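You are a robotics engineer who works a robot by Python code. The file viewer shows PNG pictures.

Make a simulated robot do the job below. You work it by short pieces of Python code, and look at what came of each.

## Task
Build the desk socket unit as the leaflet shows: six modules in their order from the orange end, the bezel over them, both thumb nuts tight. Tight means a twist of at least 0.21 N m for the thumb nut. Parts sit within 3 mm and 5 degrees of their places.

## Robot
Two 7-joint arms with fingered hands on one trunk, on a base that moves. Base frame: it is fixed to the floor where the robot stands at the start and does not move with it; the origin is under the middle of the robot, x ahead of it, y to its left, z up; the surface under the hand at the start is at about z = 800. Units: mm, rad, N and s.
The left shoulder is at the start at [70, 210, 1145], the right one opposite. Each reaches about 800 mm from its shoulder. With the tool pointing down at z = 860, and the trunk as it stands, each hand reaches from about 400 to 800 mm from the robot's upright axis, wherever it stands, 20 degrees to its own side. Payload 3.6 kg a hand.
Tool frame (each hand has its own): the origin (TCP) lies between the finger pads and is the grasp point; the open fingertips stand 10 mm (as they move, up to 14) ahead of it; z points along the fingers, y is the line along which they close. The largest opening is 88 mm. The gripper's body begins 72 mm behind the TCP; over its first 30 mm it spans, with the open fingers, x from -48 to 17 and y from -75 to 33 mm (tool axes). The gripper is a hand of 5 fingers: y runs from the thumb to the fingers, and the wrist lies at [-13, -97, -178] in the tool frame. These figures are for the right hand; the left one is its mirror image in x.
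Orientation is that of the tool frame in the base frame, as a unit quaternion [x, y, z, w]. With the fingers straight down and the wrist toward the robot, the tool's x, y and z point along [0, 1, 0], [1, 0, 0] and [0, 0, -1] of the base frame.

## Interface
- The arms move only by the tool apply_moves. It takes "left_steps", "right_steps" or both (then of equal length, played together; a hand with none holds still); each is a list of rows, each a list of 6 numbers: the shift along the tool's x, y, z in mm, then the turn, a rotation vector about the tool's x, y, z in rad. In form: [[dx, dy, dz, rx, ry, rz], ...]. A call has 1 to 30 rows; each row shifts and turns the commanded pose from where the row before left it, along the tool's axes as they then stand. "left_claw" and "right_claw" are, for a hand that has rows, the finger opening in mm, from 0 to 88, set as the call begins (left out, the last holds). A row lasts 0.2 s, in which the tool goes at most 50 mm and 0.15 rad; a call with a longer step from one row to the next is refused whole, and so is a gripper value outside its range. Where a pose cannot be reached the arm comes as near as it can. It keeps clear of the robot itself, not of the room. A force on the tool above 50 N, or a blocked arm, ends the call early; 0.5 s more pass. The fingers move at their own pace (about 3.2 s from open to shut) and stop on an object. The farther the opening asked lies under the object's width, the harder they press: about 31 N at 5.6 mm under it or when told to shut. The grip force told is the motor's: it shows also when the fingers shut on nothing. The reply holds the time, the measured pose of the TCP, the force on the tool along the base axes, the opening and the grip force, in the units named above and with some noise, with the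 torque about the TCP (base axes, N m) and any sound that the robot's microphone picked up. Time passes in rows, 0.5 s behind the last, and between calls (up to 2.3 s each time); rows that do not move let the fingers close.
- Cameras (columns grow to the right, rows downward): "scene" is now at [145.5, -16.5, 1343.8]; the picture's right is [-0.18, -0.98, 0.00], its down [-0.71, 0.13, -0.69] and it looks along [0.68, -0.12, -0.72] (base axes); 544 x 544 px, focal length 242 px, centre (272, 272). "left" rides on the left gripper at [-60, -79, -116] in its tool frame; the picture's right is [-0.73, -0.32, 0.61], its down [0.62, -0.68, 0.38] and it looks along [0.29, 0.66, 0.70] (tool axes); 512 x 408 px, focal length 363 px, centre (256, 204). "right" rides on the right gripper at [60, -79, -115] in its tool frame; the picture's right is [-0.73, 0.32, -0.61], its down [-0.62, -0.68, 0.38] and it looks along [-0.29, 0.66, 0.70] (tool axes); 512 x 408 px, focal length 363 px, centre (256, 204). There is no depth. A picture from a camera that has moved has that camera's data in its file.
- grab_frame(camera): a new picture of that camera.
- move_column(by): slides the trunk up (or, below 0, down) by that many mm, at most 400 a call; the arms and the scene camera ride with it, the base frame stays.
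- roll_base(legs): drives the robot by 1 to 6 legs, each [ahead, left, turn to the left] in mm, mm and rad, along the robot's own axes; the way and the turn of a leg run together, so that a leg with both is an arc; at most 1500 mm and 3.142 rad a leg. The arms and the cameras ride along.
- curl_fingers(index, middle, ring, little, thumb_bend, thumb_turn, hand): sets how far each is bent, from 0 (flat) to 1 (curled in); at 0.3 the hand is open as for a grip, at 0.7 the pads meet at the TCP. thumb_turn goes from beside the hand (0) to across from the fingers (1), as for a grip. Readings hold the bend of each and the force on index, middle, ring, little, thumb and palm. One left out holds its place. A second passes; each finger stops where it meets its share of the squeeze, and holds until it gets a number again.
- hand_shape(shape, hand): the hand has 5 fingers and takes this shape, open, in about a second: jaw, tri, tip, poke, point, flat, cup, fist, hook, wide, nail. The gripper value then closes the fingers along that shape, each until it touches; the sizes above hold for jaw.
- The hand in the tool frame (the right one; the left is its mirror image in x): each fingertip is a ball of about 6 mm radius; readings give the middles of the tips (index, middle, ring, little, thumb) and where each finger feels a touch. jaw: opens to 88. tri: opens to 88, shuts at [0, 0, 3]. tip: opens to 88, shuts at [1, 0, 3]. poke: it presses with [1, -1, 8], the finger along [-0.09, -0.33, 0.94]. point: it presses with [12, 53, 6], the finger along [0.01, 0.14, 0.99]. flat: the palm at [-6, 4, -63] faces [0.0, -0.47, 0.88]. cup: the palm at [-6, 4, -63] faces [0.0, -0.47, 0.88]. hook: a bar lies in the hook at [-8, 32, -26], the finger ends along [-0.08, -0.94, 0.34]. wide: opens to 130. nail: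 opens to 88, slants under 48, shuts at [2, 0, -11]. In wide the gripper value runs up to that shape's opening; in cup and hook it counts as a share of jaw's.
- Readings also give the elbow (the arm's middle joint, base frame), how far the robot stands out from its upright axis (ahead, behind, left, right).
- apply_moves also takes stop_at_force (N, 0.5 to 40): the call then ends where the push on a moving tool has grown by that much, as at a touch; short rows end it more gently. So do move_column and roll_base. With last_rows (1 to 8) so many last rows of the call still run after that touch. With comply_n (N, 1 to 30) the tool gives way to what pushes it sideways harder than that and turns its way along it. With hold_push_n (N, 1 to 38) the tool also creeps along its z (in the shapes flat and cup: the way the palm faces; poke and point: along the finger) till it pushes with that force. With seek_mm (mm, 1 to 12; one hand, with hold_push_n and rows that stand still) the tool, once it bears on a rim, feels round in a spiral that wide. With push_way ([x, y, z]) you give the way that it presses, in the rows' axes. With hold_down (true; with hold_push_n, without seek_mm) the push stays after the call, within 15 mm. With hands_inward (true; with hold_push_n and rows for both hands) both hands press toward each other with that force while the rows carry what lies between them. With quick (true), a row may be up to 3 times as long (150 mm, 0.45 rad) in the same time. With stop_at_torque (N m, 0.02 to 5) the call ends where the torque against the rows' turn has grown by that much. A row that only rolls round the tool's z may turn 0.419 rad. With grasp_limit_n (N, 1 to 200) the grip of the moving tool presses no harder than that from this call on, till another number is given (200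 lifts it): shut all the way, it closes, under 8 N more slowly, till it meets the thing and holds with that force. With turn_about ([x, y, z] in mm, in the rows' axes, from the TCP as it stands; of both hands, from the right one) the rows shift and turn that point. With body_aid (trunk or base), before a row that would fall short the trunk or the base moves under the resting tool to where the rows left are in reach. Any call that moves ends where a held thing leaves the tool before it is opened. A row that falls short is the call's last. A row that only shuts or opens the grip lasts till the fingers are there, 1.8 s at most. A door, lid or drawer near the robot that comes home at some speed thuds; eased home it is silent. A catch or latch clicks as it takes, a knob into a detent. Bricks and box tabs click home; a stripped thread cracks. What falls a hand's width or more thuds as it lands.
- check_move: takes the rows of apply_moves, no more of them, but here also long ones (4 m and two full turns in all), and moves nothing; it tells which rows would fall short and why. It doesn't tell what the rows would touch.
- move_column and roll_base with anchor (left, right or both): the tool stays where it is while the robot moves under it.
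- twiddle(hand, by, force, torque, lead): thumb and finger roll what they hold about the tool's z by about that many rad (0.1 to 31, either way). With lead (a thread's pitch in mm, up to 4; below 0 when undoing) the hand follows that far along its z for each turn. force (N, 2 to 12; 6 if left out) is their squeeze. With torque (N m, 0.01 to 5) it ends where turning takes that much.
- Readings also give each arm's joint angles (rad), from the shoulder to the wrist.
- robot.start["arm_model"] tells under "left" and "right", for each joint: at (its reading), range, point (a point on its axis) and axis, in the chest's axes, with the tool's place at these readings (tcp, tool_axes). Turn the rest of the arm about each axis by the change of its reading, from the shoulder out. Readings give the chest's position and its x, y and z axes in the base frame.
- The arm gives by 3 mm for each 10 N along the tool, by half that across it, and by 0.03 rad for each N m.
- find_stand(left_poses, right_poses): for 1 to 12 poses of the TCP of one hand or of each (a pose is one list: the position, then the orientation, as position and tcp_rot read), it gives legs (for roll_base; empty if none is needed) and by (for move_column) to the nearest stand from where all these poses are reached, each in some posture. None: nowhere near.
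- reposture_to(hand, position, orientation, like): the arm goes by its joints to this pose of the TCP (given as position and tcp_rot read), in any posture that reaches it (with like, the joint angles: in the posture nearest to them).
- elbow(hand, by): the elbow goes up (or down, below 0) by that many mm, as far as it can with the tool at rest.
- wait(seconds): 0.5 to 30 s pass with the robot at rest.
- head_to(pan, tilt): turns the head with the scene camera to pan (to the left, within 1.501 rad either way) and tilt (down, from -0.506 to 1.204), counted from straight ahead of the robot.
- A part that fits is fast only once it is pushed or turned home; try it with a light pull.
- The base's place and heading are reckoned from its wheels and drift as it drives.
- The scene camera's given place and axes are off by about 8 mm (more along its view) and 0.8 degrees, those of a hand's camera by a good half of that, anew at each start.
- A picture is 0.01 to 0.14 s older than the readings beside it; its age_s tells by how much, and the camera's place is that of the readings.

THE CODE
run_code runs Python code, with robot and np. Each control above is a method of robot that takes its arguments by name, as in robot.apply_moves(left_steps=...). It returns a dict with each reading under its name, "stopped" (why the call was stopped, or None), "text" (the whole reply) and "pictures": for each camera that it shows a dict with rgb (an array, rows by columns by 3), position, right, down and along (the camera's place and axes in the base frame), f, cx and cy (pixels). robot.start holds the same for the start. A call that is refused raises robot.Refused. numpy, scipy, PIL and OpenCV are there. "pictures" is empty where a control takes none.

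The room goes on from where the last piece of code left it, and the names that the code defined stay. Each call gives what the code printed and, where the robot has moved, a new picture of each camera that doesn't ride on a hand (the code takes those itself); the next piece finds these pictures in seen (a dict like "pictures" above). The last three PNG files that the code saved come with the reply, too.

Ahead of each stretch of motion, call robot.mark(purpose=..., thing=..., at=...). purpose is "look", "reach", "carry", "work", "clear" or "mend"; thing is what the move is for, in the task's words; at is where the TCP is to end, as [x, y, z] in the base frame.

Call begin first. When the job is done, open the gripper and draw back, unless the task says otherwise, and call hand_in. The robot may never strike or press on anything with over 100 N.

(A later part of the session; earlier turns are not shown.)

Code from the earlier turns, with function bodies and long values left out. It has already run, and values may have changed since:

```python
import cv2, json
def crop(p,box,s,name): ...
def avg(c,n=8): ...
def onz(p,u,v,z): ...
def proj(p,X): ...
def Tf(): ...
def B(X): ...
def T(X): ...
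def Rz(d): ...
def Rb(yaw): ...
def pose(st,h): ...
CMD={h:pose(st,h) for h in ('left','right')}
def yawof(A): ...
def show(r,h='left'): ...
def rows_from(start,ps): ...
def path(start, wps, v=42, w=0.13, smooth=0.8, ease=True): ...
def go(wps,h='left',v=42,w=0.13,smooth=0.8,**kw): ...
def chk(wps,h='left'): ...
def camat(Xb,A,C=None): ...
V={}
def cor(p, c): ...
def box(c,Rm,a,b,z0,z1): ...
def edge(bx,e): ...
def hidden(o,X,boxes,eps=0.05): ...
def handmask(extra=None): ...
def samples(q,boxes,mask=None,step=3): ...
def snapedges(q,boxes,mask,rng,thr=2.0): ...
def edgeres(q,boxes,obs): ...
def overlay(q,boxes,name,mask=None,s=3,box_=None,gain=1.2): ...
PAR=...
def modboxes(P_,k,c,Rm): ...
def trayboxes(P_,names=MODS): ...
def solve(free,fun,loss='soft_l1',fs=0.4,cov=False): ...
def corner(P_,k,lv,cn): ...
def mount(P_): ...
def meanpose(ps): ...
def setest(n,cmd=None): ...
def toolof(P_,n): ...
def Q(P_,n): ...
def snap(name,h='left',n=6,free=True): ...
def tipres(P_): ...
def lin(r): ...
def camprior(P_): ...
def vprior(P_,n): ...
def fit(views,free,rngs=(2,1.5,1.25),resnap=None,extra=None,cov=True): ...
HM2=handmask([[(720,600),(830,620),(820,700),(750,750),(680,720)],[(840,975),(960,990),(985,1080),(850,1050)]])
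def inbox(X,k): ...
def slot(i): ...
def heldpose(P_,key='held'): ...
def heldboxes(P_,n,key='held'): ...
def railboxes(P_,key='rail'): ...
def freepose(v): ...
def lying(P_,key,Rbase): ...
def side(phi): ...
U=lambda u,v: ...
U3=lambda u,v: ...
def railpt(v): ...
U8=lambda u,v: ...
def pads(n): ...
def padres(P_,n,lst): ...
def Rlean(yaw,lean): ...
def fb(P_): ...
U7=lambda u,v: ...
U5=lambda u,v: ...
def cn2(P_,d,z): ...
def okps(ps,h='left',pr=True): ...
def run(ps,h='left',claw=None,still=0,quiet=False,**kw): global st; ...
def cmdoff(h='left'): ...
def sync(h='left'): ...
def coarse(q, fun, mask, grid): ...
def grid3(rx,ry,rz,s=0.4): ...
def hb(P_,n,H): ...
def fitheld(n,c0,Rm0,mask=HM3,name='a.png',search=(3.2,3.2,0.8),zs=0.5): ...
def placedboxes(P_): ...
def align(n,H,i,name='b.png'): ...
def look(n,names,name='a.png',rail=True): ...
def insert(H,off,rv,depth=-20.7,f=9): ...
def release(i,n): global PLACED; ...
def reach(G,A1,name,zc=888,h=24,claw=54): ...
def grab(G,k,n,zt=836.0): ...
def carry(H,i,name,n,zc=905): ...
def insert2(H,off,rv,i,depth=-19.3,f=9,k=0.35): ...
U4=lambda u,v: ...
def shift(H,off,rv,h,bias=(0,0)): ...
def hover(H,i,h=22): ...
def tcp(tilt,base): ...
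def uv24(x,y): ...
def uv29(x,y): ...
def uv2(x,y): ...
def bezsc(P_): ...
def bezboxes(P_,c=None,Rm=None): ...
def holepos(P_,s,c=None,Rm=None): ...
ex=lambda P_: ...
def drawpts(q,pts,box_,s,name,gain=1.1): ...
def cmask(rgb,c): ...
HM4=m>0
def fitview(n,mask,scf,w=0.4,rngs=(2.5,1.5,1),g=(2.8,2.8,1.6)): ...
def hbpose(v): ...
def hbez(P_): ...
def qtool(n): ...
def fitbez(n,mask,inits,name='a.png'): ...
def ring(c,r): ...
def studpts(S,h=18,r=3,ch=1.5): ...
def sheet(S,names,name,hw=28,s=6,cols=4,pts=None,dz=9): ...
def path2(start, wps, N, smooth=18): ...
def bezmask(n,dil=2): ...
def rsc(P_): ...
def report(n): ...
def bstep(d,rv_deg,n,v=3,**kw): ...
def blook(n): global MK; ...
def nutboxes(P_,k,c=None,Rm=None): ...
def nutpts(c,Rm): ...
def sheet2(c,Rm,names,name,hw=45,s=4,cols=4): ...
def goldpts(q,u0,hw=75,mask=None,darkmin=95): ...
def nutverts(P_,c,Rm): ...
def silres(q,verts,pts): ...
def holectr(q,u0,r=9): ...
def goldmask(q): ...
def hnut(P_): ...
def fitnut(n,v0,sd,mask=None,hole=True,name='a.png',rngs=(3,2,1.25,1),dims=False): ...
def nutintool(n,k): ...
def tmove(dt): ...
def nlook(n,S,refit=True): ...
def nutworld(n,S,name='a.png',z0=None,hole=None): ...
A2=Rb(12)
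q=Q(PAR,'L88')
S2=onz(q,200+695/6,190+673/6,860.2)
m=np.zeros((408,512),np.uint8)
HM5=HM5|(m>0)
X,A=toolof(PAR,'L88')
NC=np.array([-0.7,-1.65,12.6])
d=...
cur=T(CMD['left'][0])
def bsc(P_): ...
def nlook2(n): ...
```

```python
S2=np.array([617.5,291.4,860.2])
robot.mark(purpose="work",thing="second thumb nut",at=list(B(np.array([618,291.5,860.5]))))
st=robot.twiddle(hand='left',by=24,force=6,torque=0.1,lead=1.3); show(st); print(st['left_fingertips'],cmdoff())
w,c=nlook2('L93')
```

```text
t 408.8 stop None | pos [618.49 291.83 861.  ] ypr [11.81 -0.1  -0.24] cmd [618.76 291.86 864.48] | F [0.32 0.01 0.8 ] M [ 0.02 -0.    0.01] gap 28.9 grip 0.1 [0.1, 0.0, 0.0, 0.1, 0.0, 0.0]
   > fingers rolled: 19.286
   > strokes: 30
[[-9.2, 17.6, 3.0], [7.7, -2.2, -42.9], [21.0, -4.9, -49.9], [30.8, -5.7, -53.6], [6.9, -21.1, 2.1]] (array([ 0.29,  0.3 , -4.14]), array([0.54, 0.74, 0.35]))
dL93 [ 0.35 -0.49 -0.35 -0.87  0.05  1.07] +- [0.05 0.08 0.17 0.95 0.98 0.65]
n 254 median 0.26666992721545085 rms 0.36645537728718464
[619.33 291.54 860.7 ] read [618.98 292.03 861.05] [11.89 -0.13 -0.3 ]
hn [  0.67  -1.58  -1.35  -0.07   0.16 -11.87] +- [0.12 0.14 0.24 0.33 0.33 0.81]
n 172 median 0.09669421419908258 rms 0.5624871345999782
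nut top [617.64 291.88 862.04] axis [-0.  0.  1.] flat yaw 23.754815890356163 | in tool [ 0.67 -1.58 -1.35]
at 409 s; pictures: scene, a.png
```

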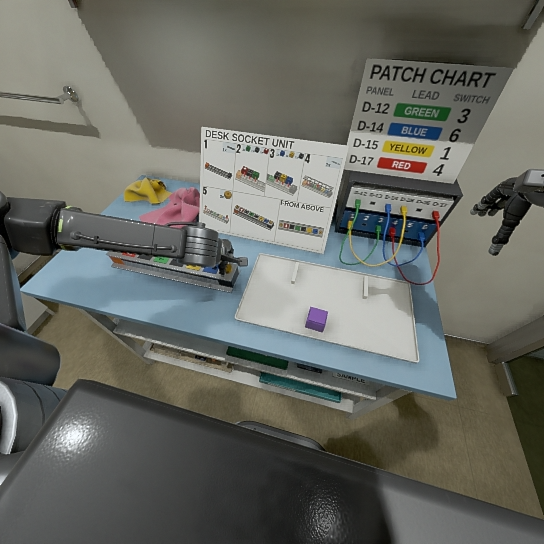

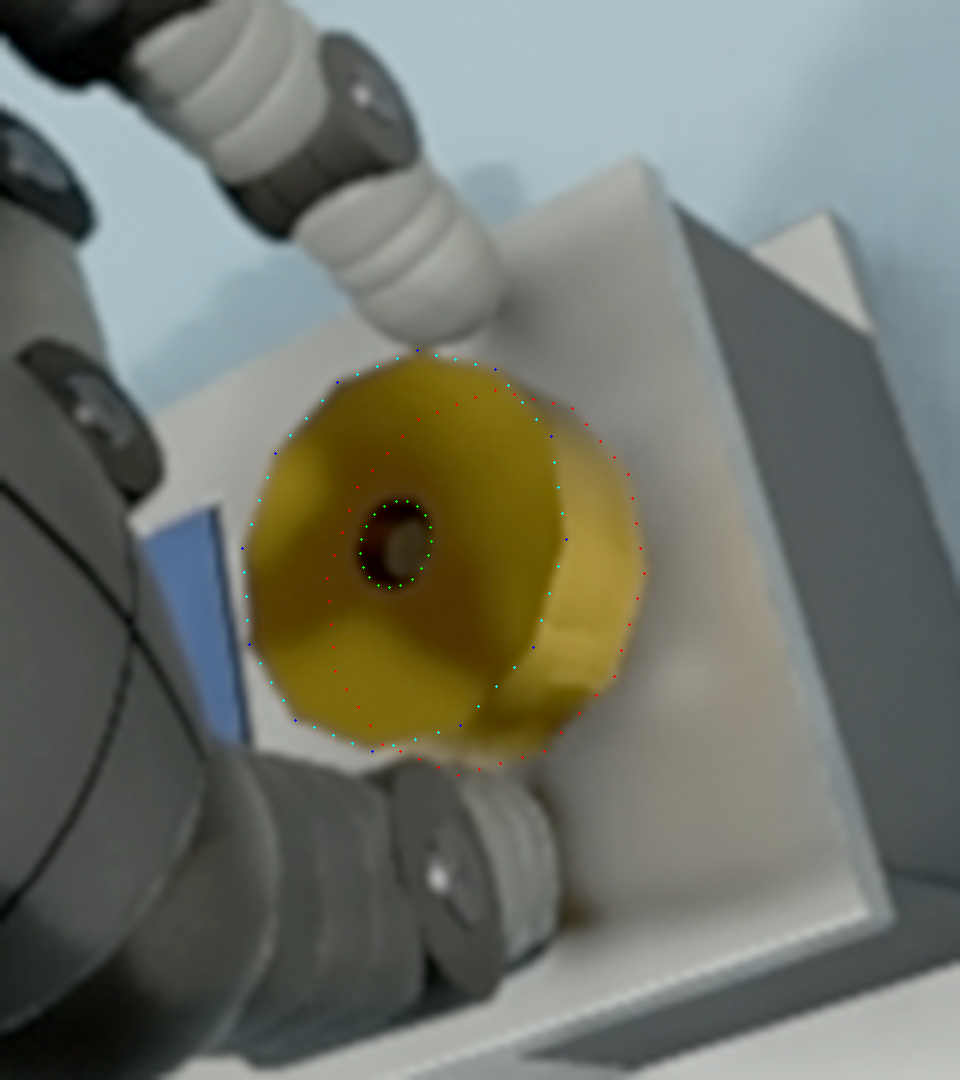

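```python
st=robot.twiddle(hand='left',by=7,force=8,torque=0.08,lead=1.3); show(st); print(st['left_fingertips'],cmdoff())
w,c=nlook2('L94')
```

```text
t 414.2 stop the twist at the wrist rose to the torque asked for | pos [618.49 291.83 861.1 ] ypr [11.81 -0.1  -0.24] cmd [618.76 291.86 864.48] | F [ 0.71  0.68 -0.2 ] M [-0.03 -0.   -0.02] gap 23.9 grip 0.2 [0.0, 0.1, 0.0, 0.1, 0.1, 0.1]
   > left_mean force: [-1.3, -0.05, 0.04]
   > right_mean force: [-0.08, 0.09, -0.15]
   > fingers rolled: 0.471
   > strokes: 1
   > stopped: the twist at the wrist rose to the torque asked for
[[-10.1, 18.9, 4.3], [7.0, -2.7, -43.4], [21.3, -4.6, -48.9], [31.0, -6.4, -54.0], [9.0, -19.8, 3.4]] (array([-0.  ,  0.04, -4.2 ]), array([0.55, 0.5 , 0.57]))
dL94 [ 0.33 -0.48 -0.38 -1.    0.04  1.2 ] +- [0.05 0.08 0.17 0.97 0.98 0.63]
n 257 median 0.2512347546101663 rms 0.32669154576958914
[619.37 291.56 860.69] read [619.04 292.04 861.07] [11.89 -0.13 -0.31]
hn [ 0.51 -1.82 -1.63  0.24  0.08 -9.37] +- [0.12 0.15 0.25 0.33 0.35 0.88]
n 170 median 0.09384228361518979 rms 0.5190011053664878
nut top [617.48 291.7  862.32] axis [0. 0. 1.] flat yaw 21.262608485683888 | in tool [ 0.51 -1.82 -1.63]
at 414 s; pictures: scene, a.png
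```

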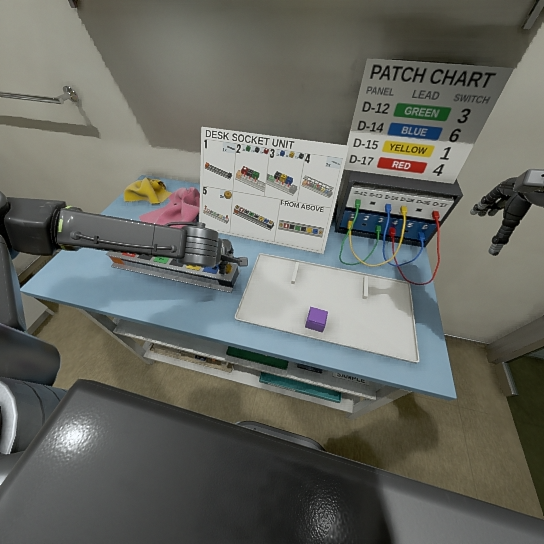

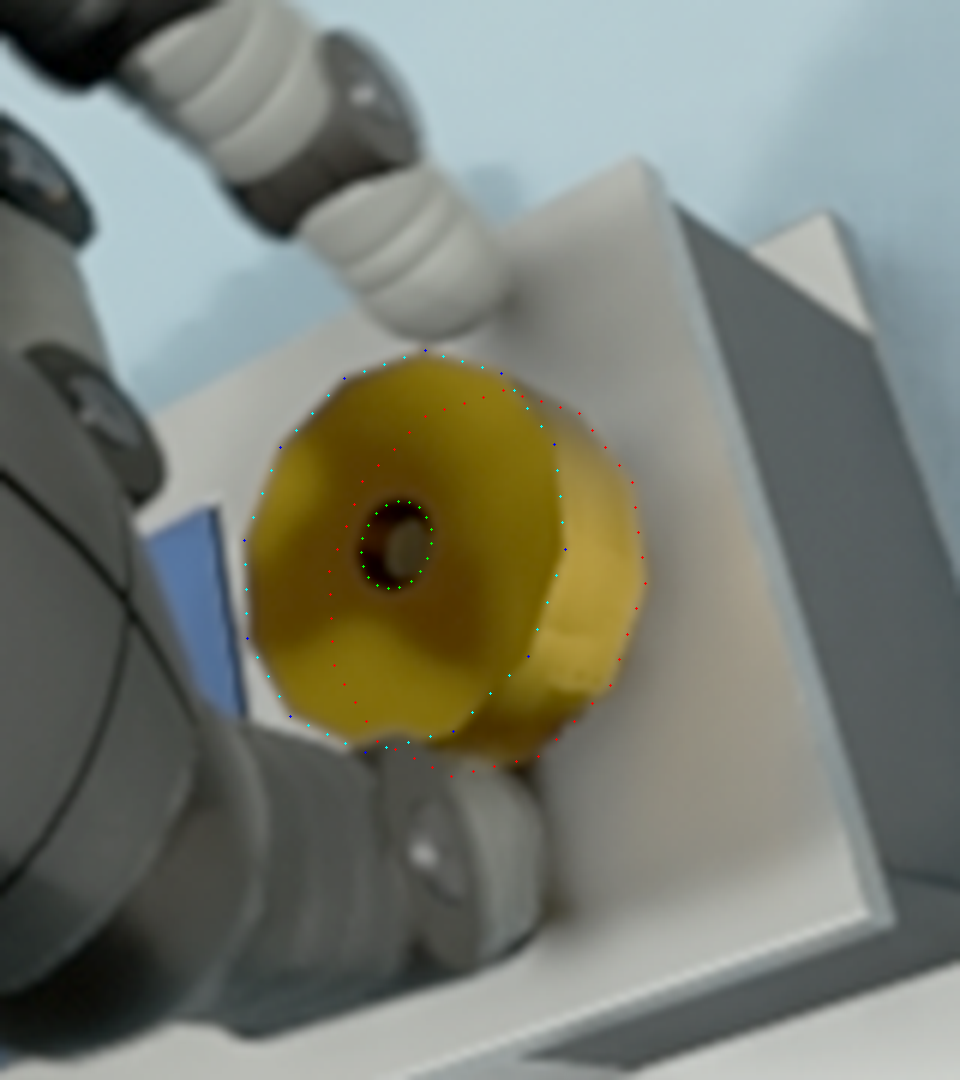

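```python
print(sync()); tg=tmove([0.3,-1.4,0]); A2=Rb(21.4)
r=go([(tg,A2)],v=4,w=0.1,claw=35); print(st['left_fingertips'])
w,c=nlook2('L95')
assert np.hypot(c[0],c[1])<2.2 and -3.5<c[2]<0
cur=T(CMD['left'][0]); ps=[(B(cur),Rb(y)) for y in np.arange(21.4-2.5,21.4-70.1,-2.5)]; assert okps(ps)
r=run([],claw=0,still=1,grasp_limit_n=200); print(st['left_fingertips'])
r=run(ps,stop_at_torque=0.28); print(st['left_fingertips'])
w,c=nlook2('L96')
```

```text
[-0.    0.04 -4.8 ]
t 415.3 stop None | pos [617.43 291.24 861.1 ] ypr [21.13 -0.08 -0.24] cmd [617.32 291.9  859.68] | F [0.43 0.58 0.1 ] M [ 0.01 -0.02 -0.06] gap 34.5 grip 0.1 [0.0, 0.0, 0.0, 0.0, 0.0, 0.1]
   > left joints allow a turn about the tool's z of: [1.047, -1.745]
[[-0.5, 23.0, 2.9], [6.3, -3.0, -40.7], [20.6, -5.5, -46.6], [30.1, -7.4, -52.2], [0.0, -23.9, 2.7]]
dL95 [ 0.47 -0.26  0.55 -0.33 -0.34  0.22] +- [0.08 0.11 0.23 1.   0.99 0.63]
n 220 median 0.21113055483455162 rms 0.44712841103841544
[618.2  291.08 861.45] read [617.73 291.34 860.89] [21.15 -0.07 -0.33]
hn [ 0.53 -0.13 -1.45 -0.09  0.07 -0.41] +- [0.12 0.15 0.26 0.29 0.33 0.9 ]
n 172 median 0.07544564462107031 rms 0.6093126374669265
nut top [617.88 291.54 862.9 ] axis [-0.  0.  1.] flat yaw 21.555008598336357 | in tool [ 0.53 -0.13 -1.45]
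28 every row is in reach
t 416.8 stop None | pos [617.29 291.61 860.8 ] ypr [21.13 -0.08 -0.24] cmd [617.32 291.9  859.68] | F [-2.09  0.2  -0.9 ] M [-0.01 -0.07  0.03] gap 19.5 grip 30.8 [26.9, 0.0, 0.0, 0.1, 27.6, 0.0]
   > left_mean force: [-0.03, 0.46, -0.05]
   > left_touch: [[0.0, 14.0, 3.4], -, -, -, [0.6, -13.2, 1.6]]
   > right_mean force: [0.17, 0.05, 0.07]
   > left joints allow a turn about the tool's z of: [1.047, -1.745]
[[0.2, 16.6, 2.3], [7.8, -1.3, -45.3], [20.3, -5.4, -51.5], [29.9, -6.4, -56.0], [-0.2, -17.3, 1.8]]
t 421.8 stop stopped in row 14 (left hand): the torque grew by the amount asked; the commanded pose is now the measured one | pos [617.47 292.   859.9 ] ypr [-10.     0.1    0.06] cmd [617.47 292.   859.9 ] | F [-2.04 -1.7  -0.1 ] M [0.   0.   0.29] gap 19.6 grip 30.7 [27.2, 0.0, 0.1, 0.0, 29.3, 0.0]
   > left_touch: [[0.0, 14.5, 2.9], -, -, -, [-0.7, -12.6, 1.9]]
   > left joints allow a turn about the tool's z of: [0.524, -2.269]
   > stopped in row 14 (left hand): the torque grew by the amount asked; the commanded pose is now the measured one
[[-0.1, 17.6, 3.3], [7.2, -1.1, -49.6], [21.5, -3.3, -54.5], [30.6, -3.0, -60.0], [-1.6, -15.6, 2.2]]
dL96 [-0.78  0.15  0.28  2.77 -0.9  -8.29] +- [0.08 0.06 0.17 1.61 1.08 1.17]
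n 258 median 0.38642642466040245 rms 0.8553111890750805
[616.46 292.32 860.41] read [617.25 292.17 860.12] [-10.52   0.07   0.19]
hn [-0.45  0.67 -1.55  0.02  0.23 17.4 ] +- [0.14 0.22 0.32 0.46 0.36 0.96]
n 151 median 0.10908342531146122 rms 0.4630411034342781
nut top [617.04 291.75 861.95] axis [-0.   -0.01  1.  ] flat yaw 2.082111103875011 | in tool [-0.45  0.67 -1.55]
at 422 s; pictures: scene, a.png
```

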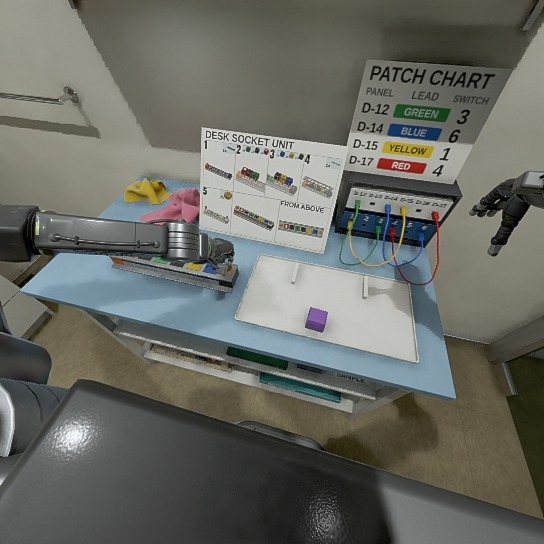

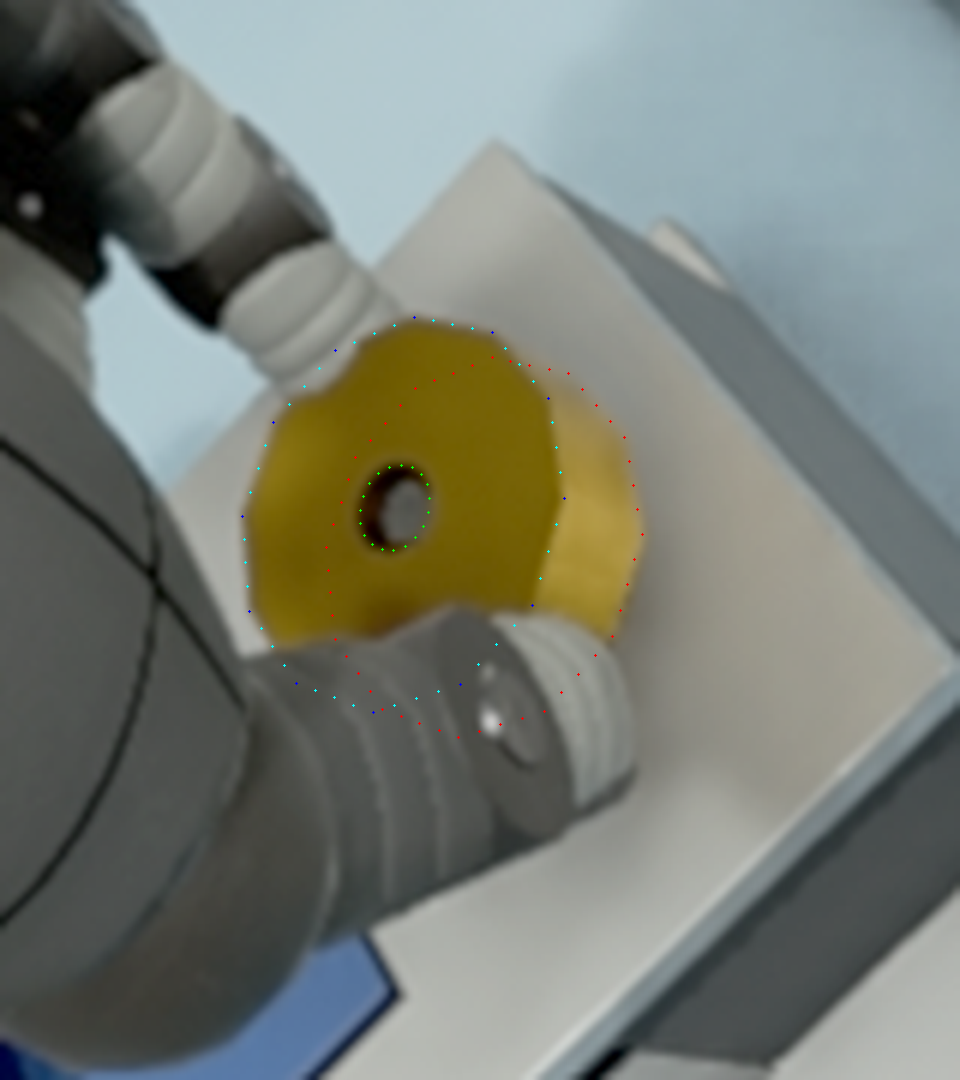

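```python
cur=T(CMD['left'][0]); pts=np.array([[618+a,l,855] for a in(-25,25) for l in np.linspace(275,642,12)]); res=[]
for F_ in (480,520,560,600):
  for L_ in range(300,620,40):
    for z in (960,1000,1040):
      for yw in range(-10,71,10):
        X=np.array([F_,L_,z],float); q=camat(X,Tf().T@Rb(yw),mount(PAR)); u=proj(q,pts); ins=(u[:,0]>0)&(u[:,0]<512)&(u[:,1]>0)&(u[:,1]<408)
        iu=np.clip(u.astype(int),0,[511,407]); vis=(ins&~(HM4|HM2)[iu[:,1],iu[:,0]]).mean()
        res.append((round(-vis,2),round(np.linalg.norm(X-cur)+1.5*abs(yw+10)),F_,L_,z,yw))
res.sort(); print(res[:12])
for _,_,F_,L_,z,yw in res[:4]:
    okps(path2(CMD['left'],[(cur+[0,0,35],CMD['left'][1]),(np.array([F_,L_,z],float),Rb(yw))],16))
```

```text
[(np.float64(-0.96), 260, 520, 300, 960, 70), (np.float64(-0.96), 275, 480, 300, 960, 60), (np.float64(-0.96), 291, 520, 300, 1000, 70), (np.float64(-0.96), 301, 480, 300, 1000, 60), (np.float64(-0.96), 325, 520, 300, 1040, 70), (np.float64(-0.96), 332, 480, 300, 1040, 60), (np.float64(-0.92), 336, 480, 540, 1040, -10), (np.float64(-0.88), 236, 560, 300, 960, 70), (np.float64(-0.88), 268, 520, 340, 960, 70), (np.float64(-0.88), 282, 480, 340, 960, 60), (np.float64(-0.88), 290, 480, 300, 960, 70), (np.float64(-0.88), 297, 520, 340, 1000, 70)]
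16 every row is in reach
16 left hand would fall short: row 11, 12, 13, 14, 16 (row 11: joint 4, 6 at its end (1 is at the shoulder); short by 16.0 mm and 0.105 rad; the last pose is in reach with the trunk moved by -150.0 mm; with body_aid the robot looks for a place from which the rows are in reach)
16 every row is in reach
16 left hand would fall short: row 10, 11, 12, 13, 15 (row 10: joint 4, 6 at its end (1 is at the shoulder); short by 9.0 mm and 0.052 rad; the last pose is in reach with the trunk moved by -100.0 mm; with body_aid the robot looks for a place from which the rows are in reach)
at 422 s; pictures: scene
```

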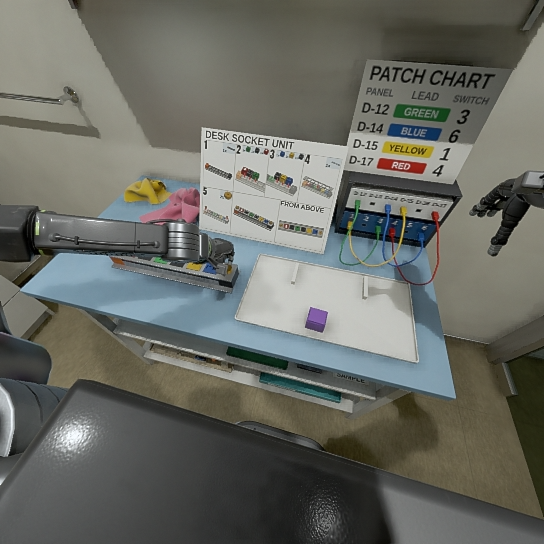

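```python
E=np.array([490,530,1020.])
for yw in (-5,5,15):
    ps=path2(CMD['left'],[(cur+[0,0,35],CMD['left'][1]),(E,Rb(yw))],13)
    if okps(ps): break
print(yw)
robot.mark(purpose="clear",thing="second thumb nut",at=list(B(E)))
r=run([CMD['left']]*3+ps,claw=88); print(st['stands out'])
n='L97'; snap(n); crop(V[n],(0,0,512,408),3,'a.png')
sq=cor(avg('scene',10),PAR['scam']); crop(sq,(95,115,435,365),4.5,'b.png')
```

```text
13 every row is in reach
-5
t 427.6 stop None | pos [ 493.89  530.94 1019.9 ] ypr [-5.83  0.    0.  ] cmd [ 490.  530. 1020.] | F [ 0.01 -0.32 -0.1 ] M [-0.02 -0.02  0.01] gap 82.6 grip 0.1 [0.0, 0.1, 0.1, 0.0, 0.0, 0.0]
   > left joints allow a turn about the tool's z of: [0.873, -0.698]
[573.0, 267.0, 566.0, 542.0]
at 428 s; pictures: scene, a.png, b.png
```

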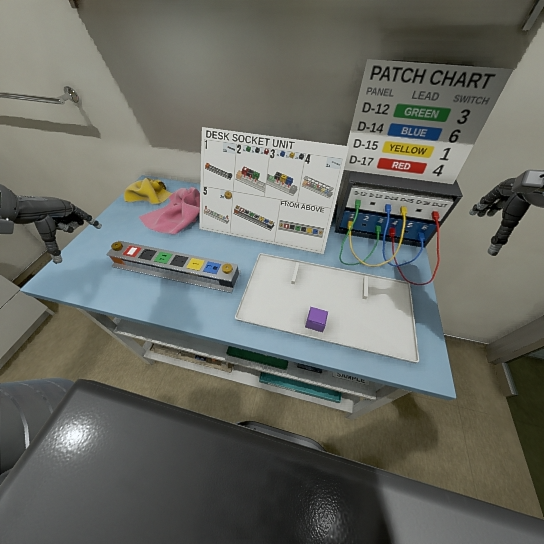

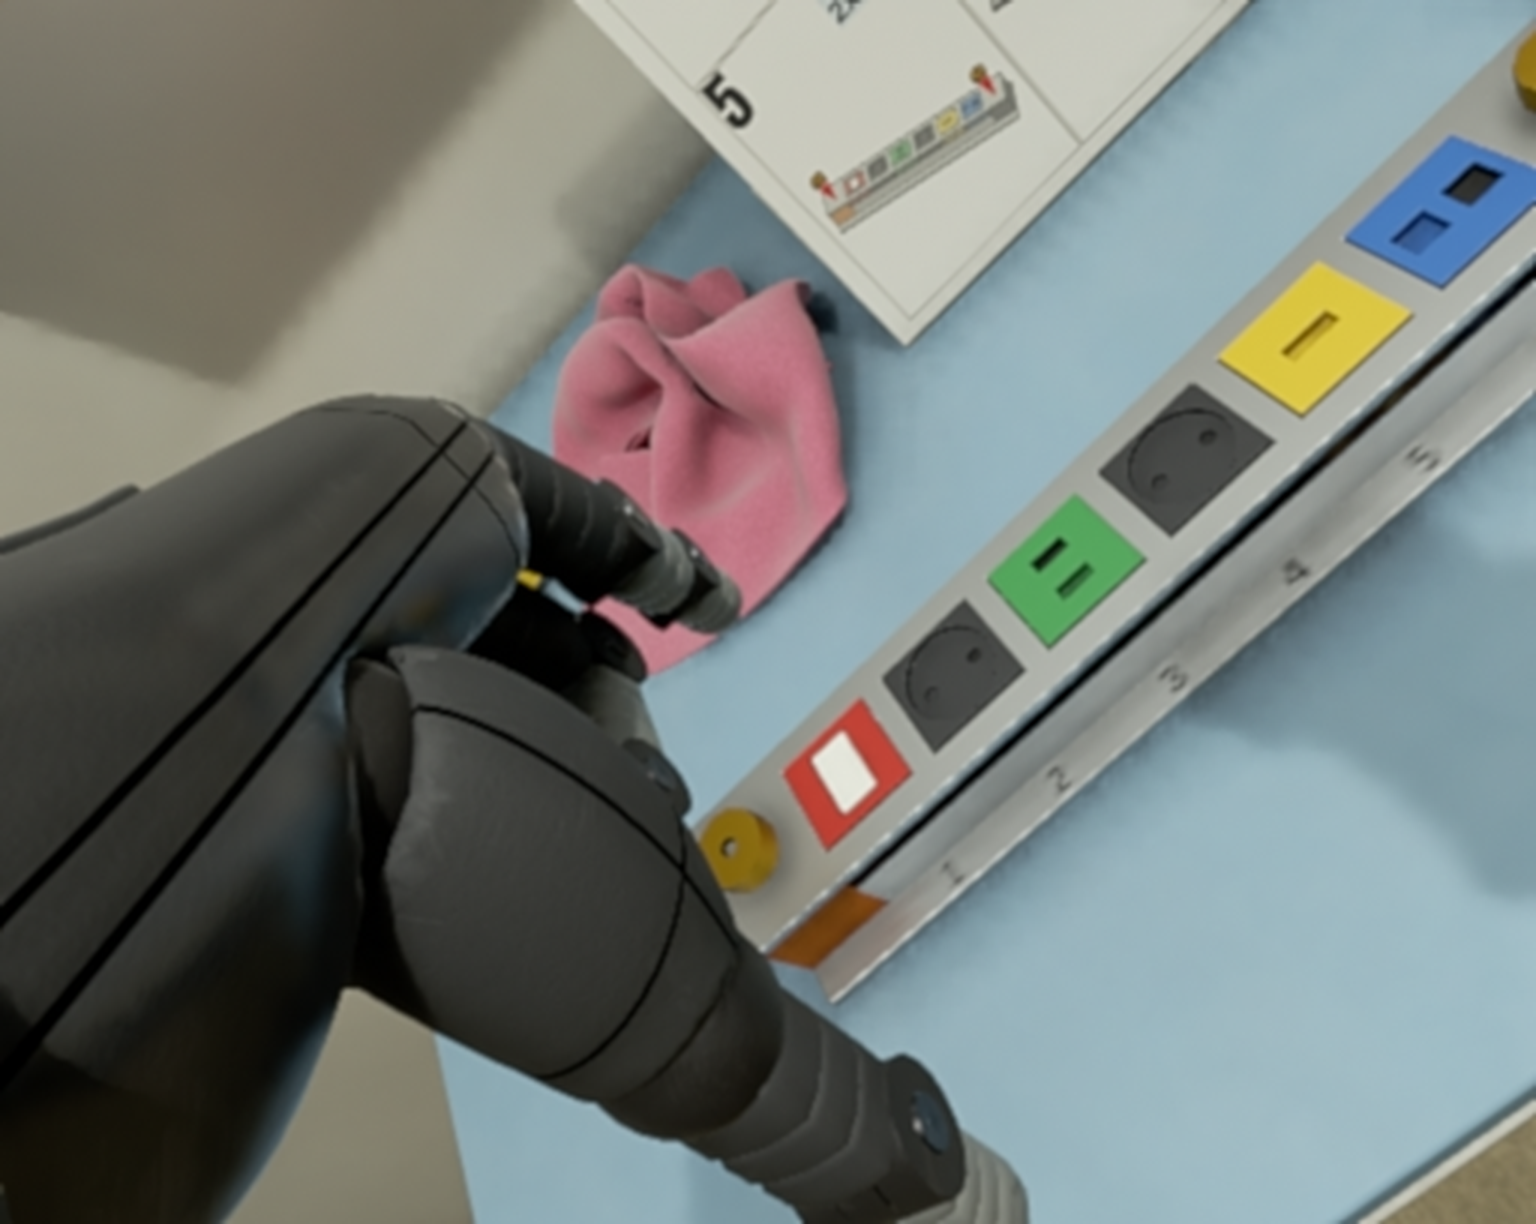

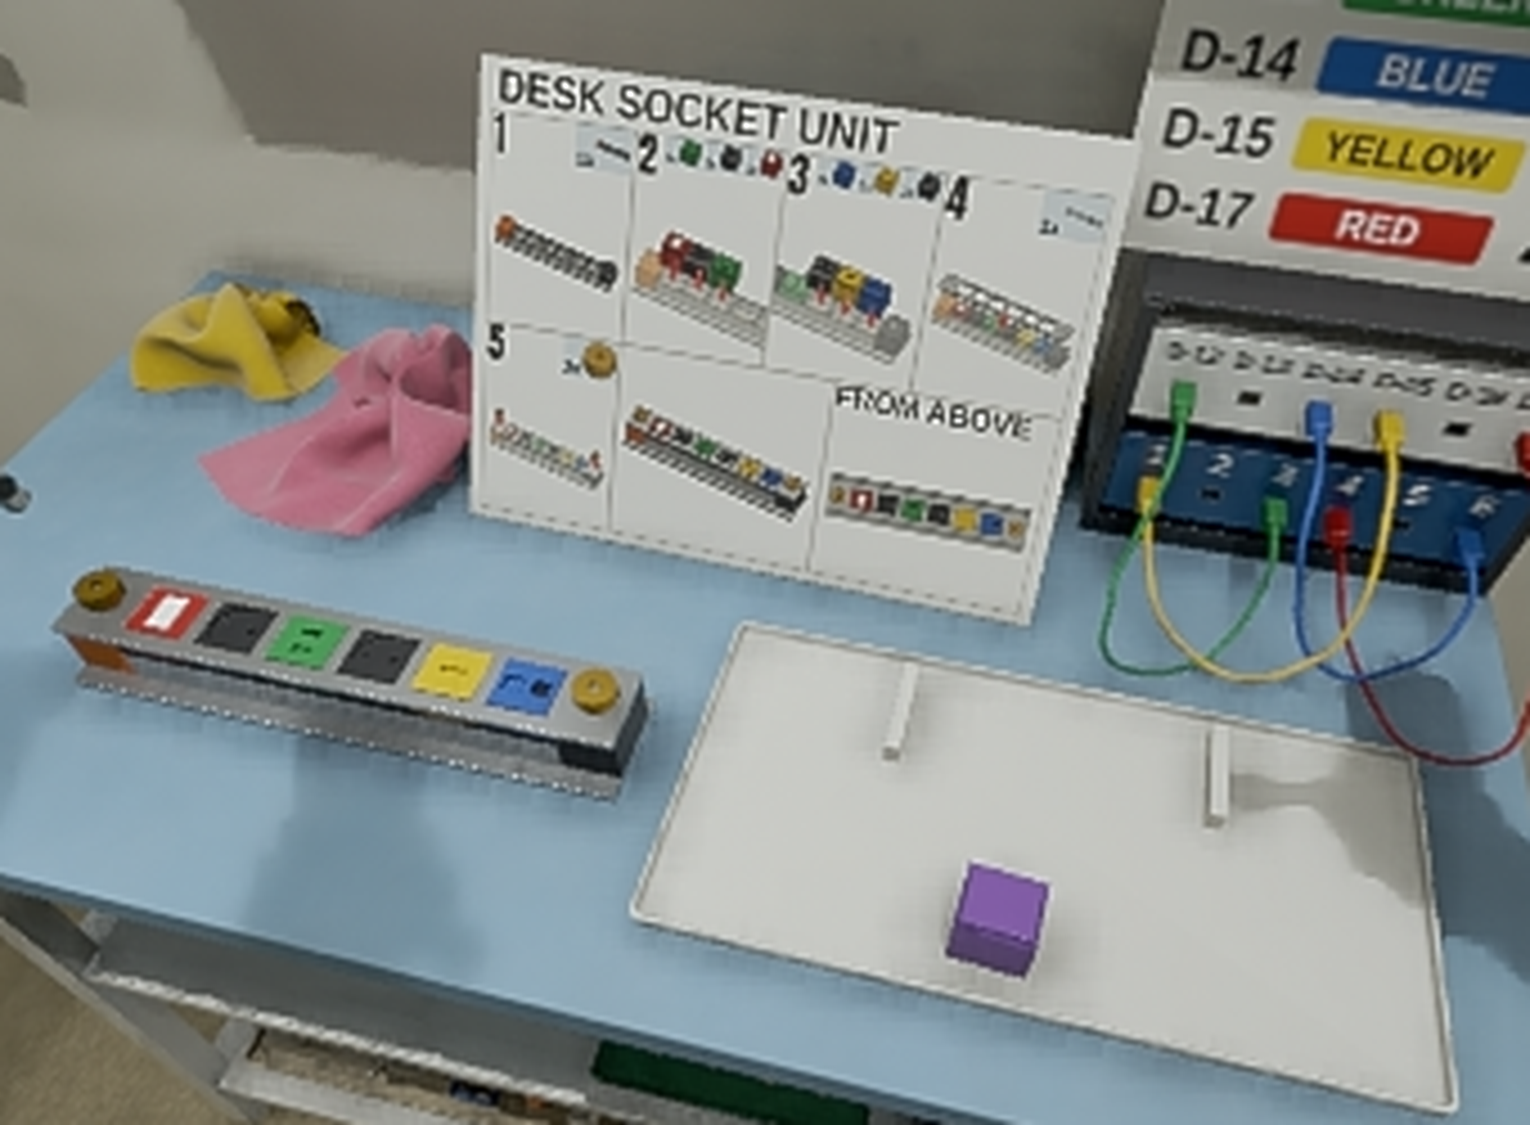

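Request:
hand_in()

```text
Handed in.
```

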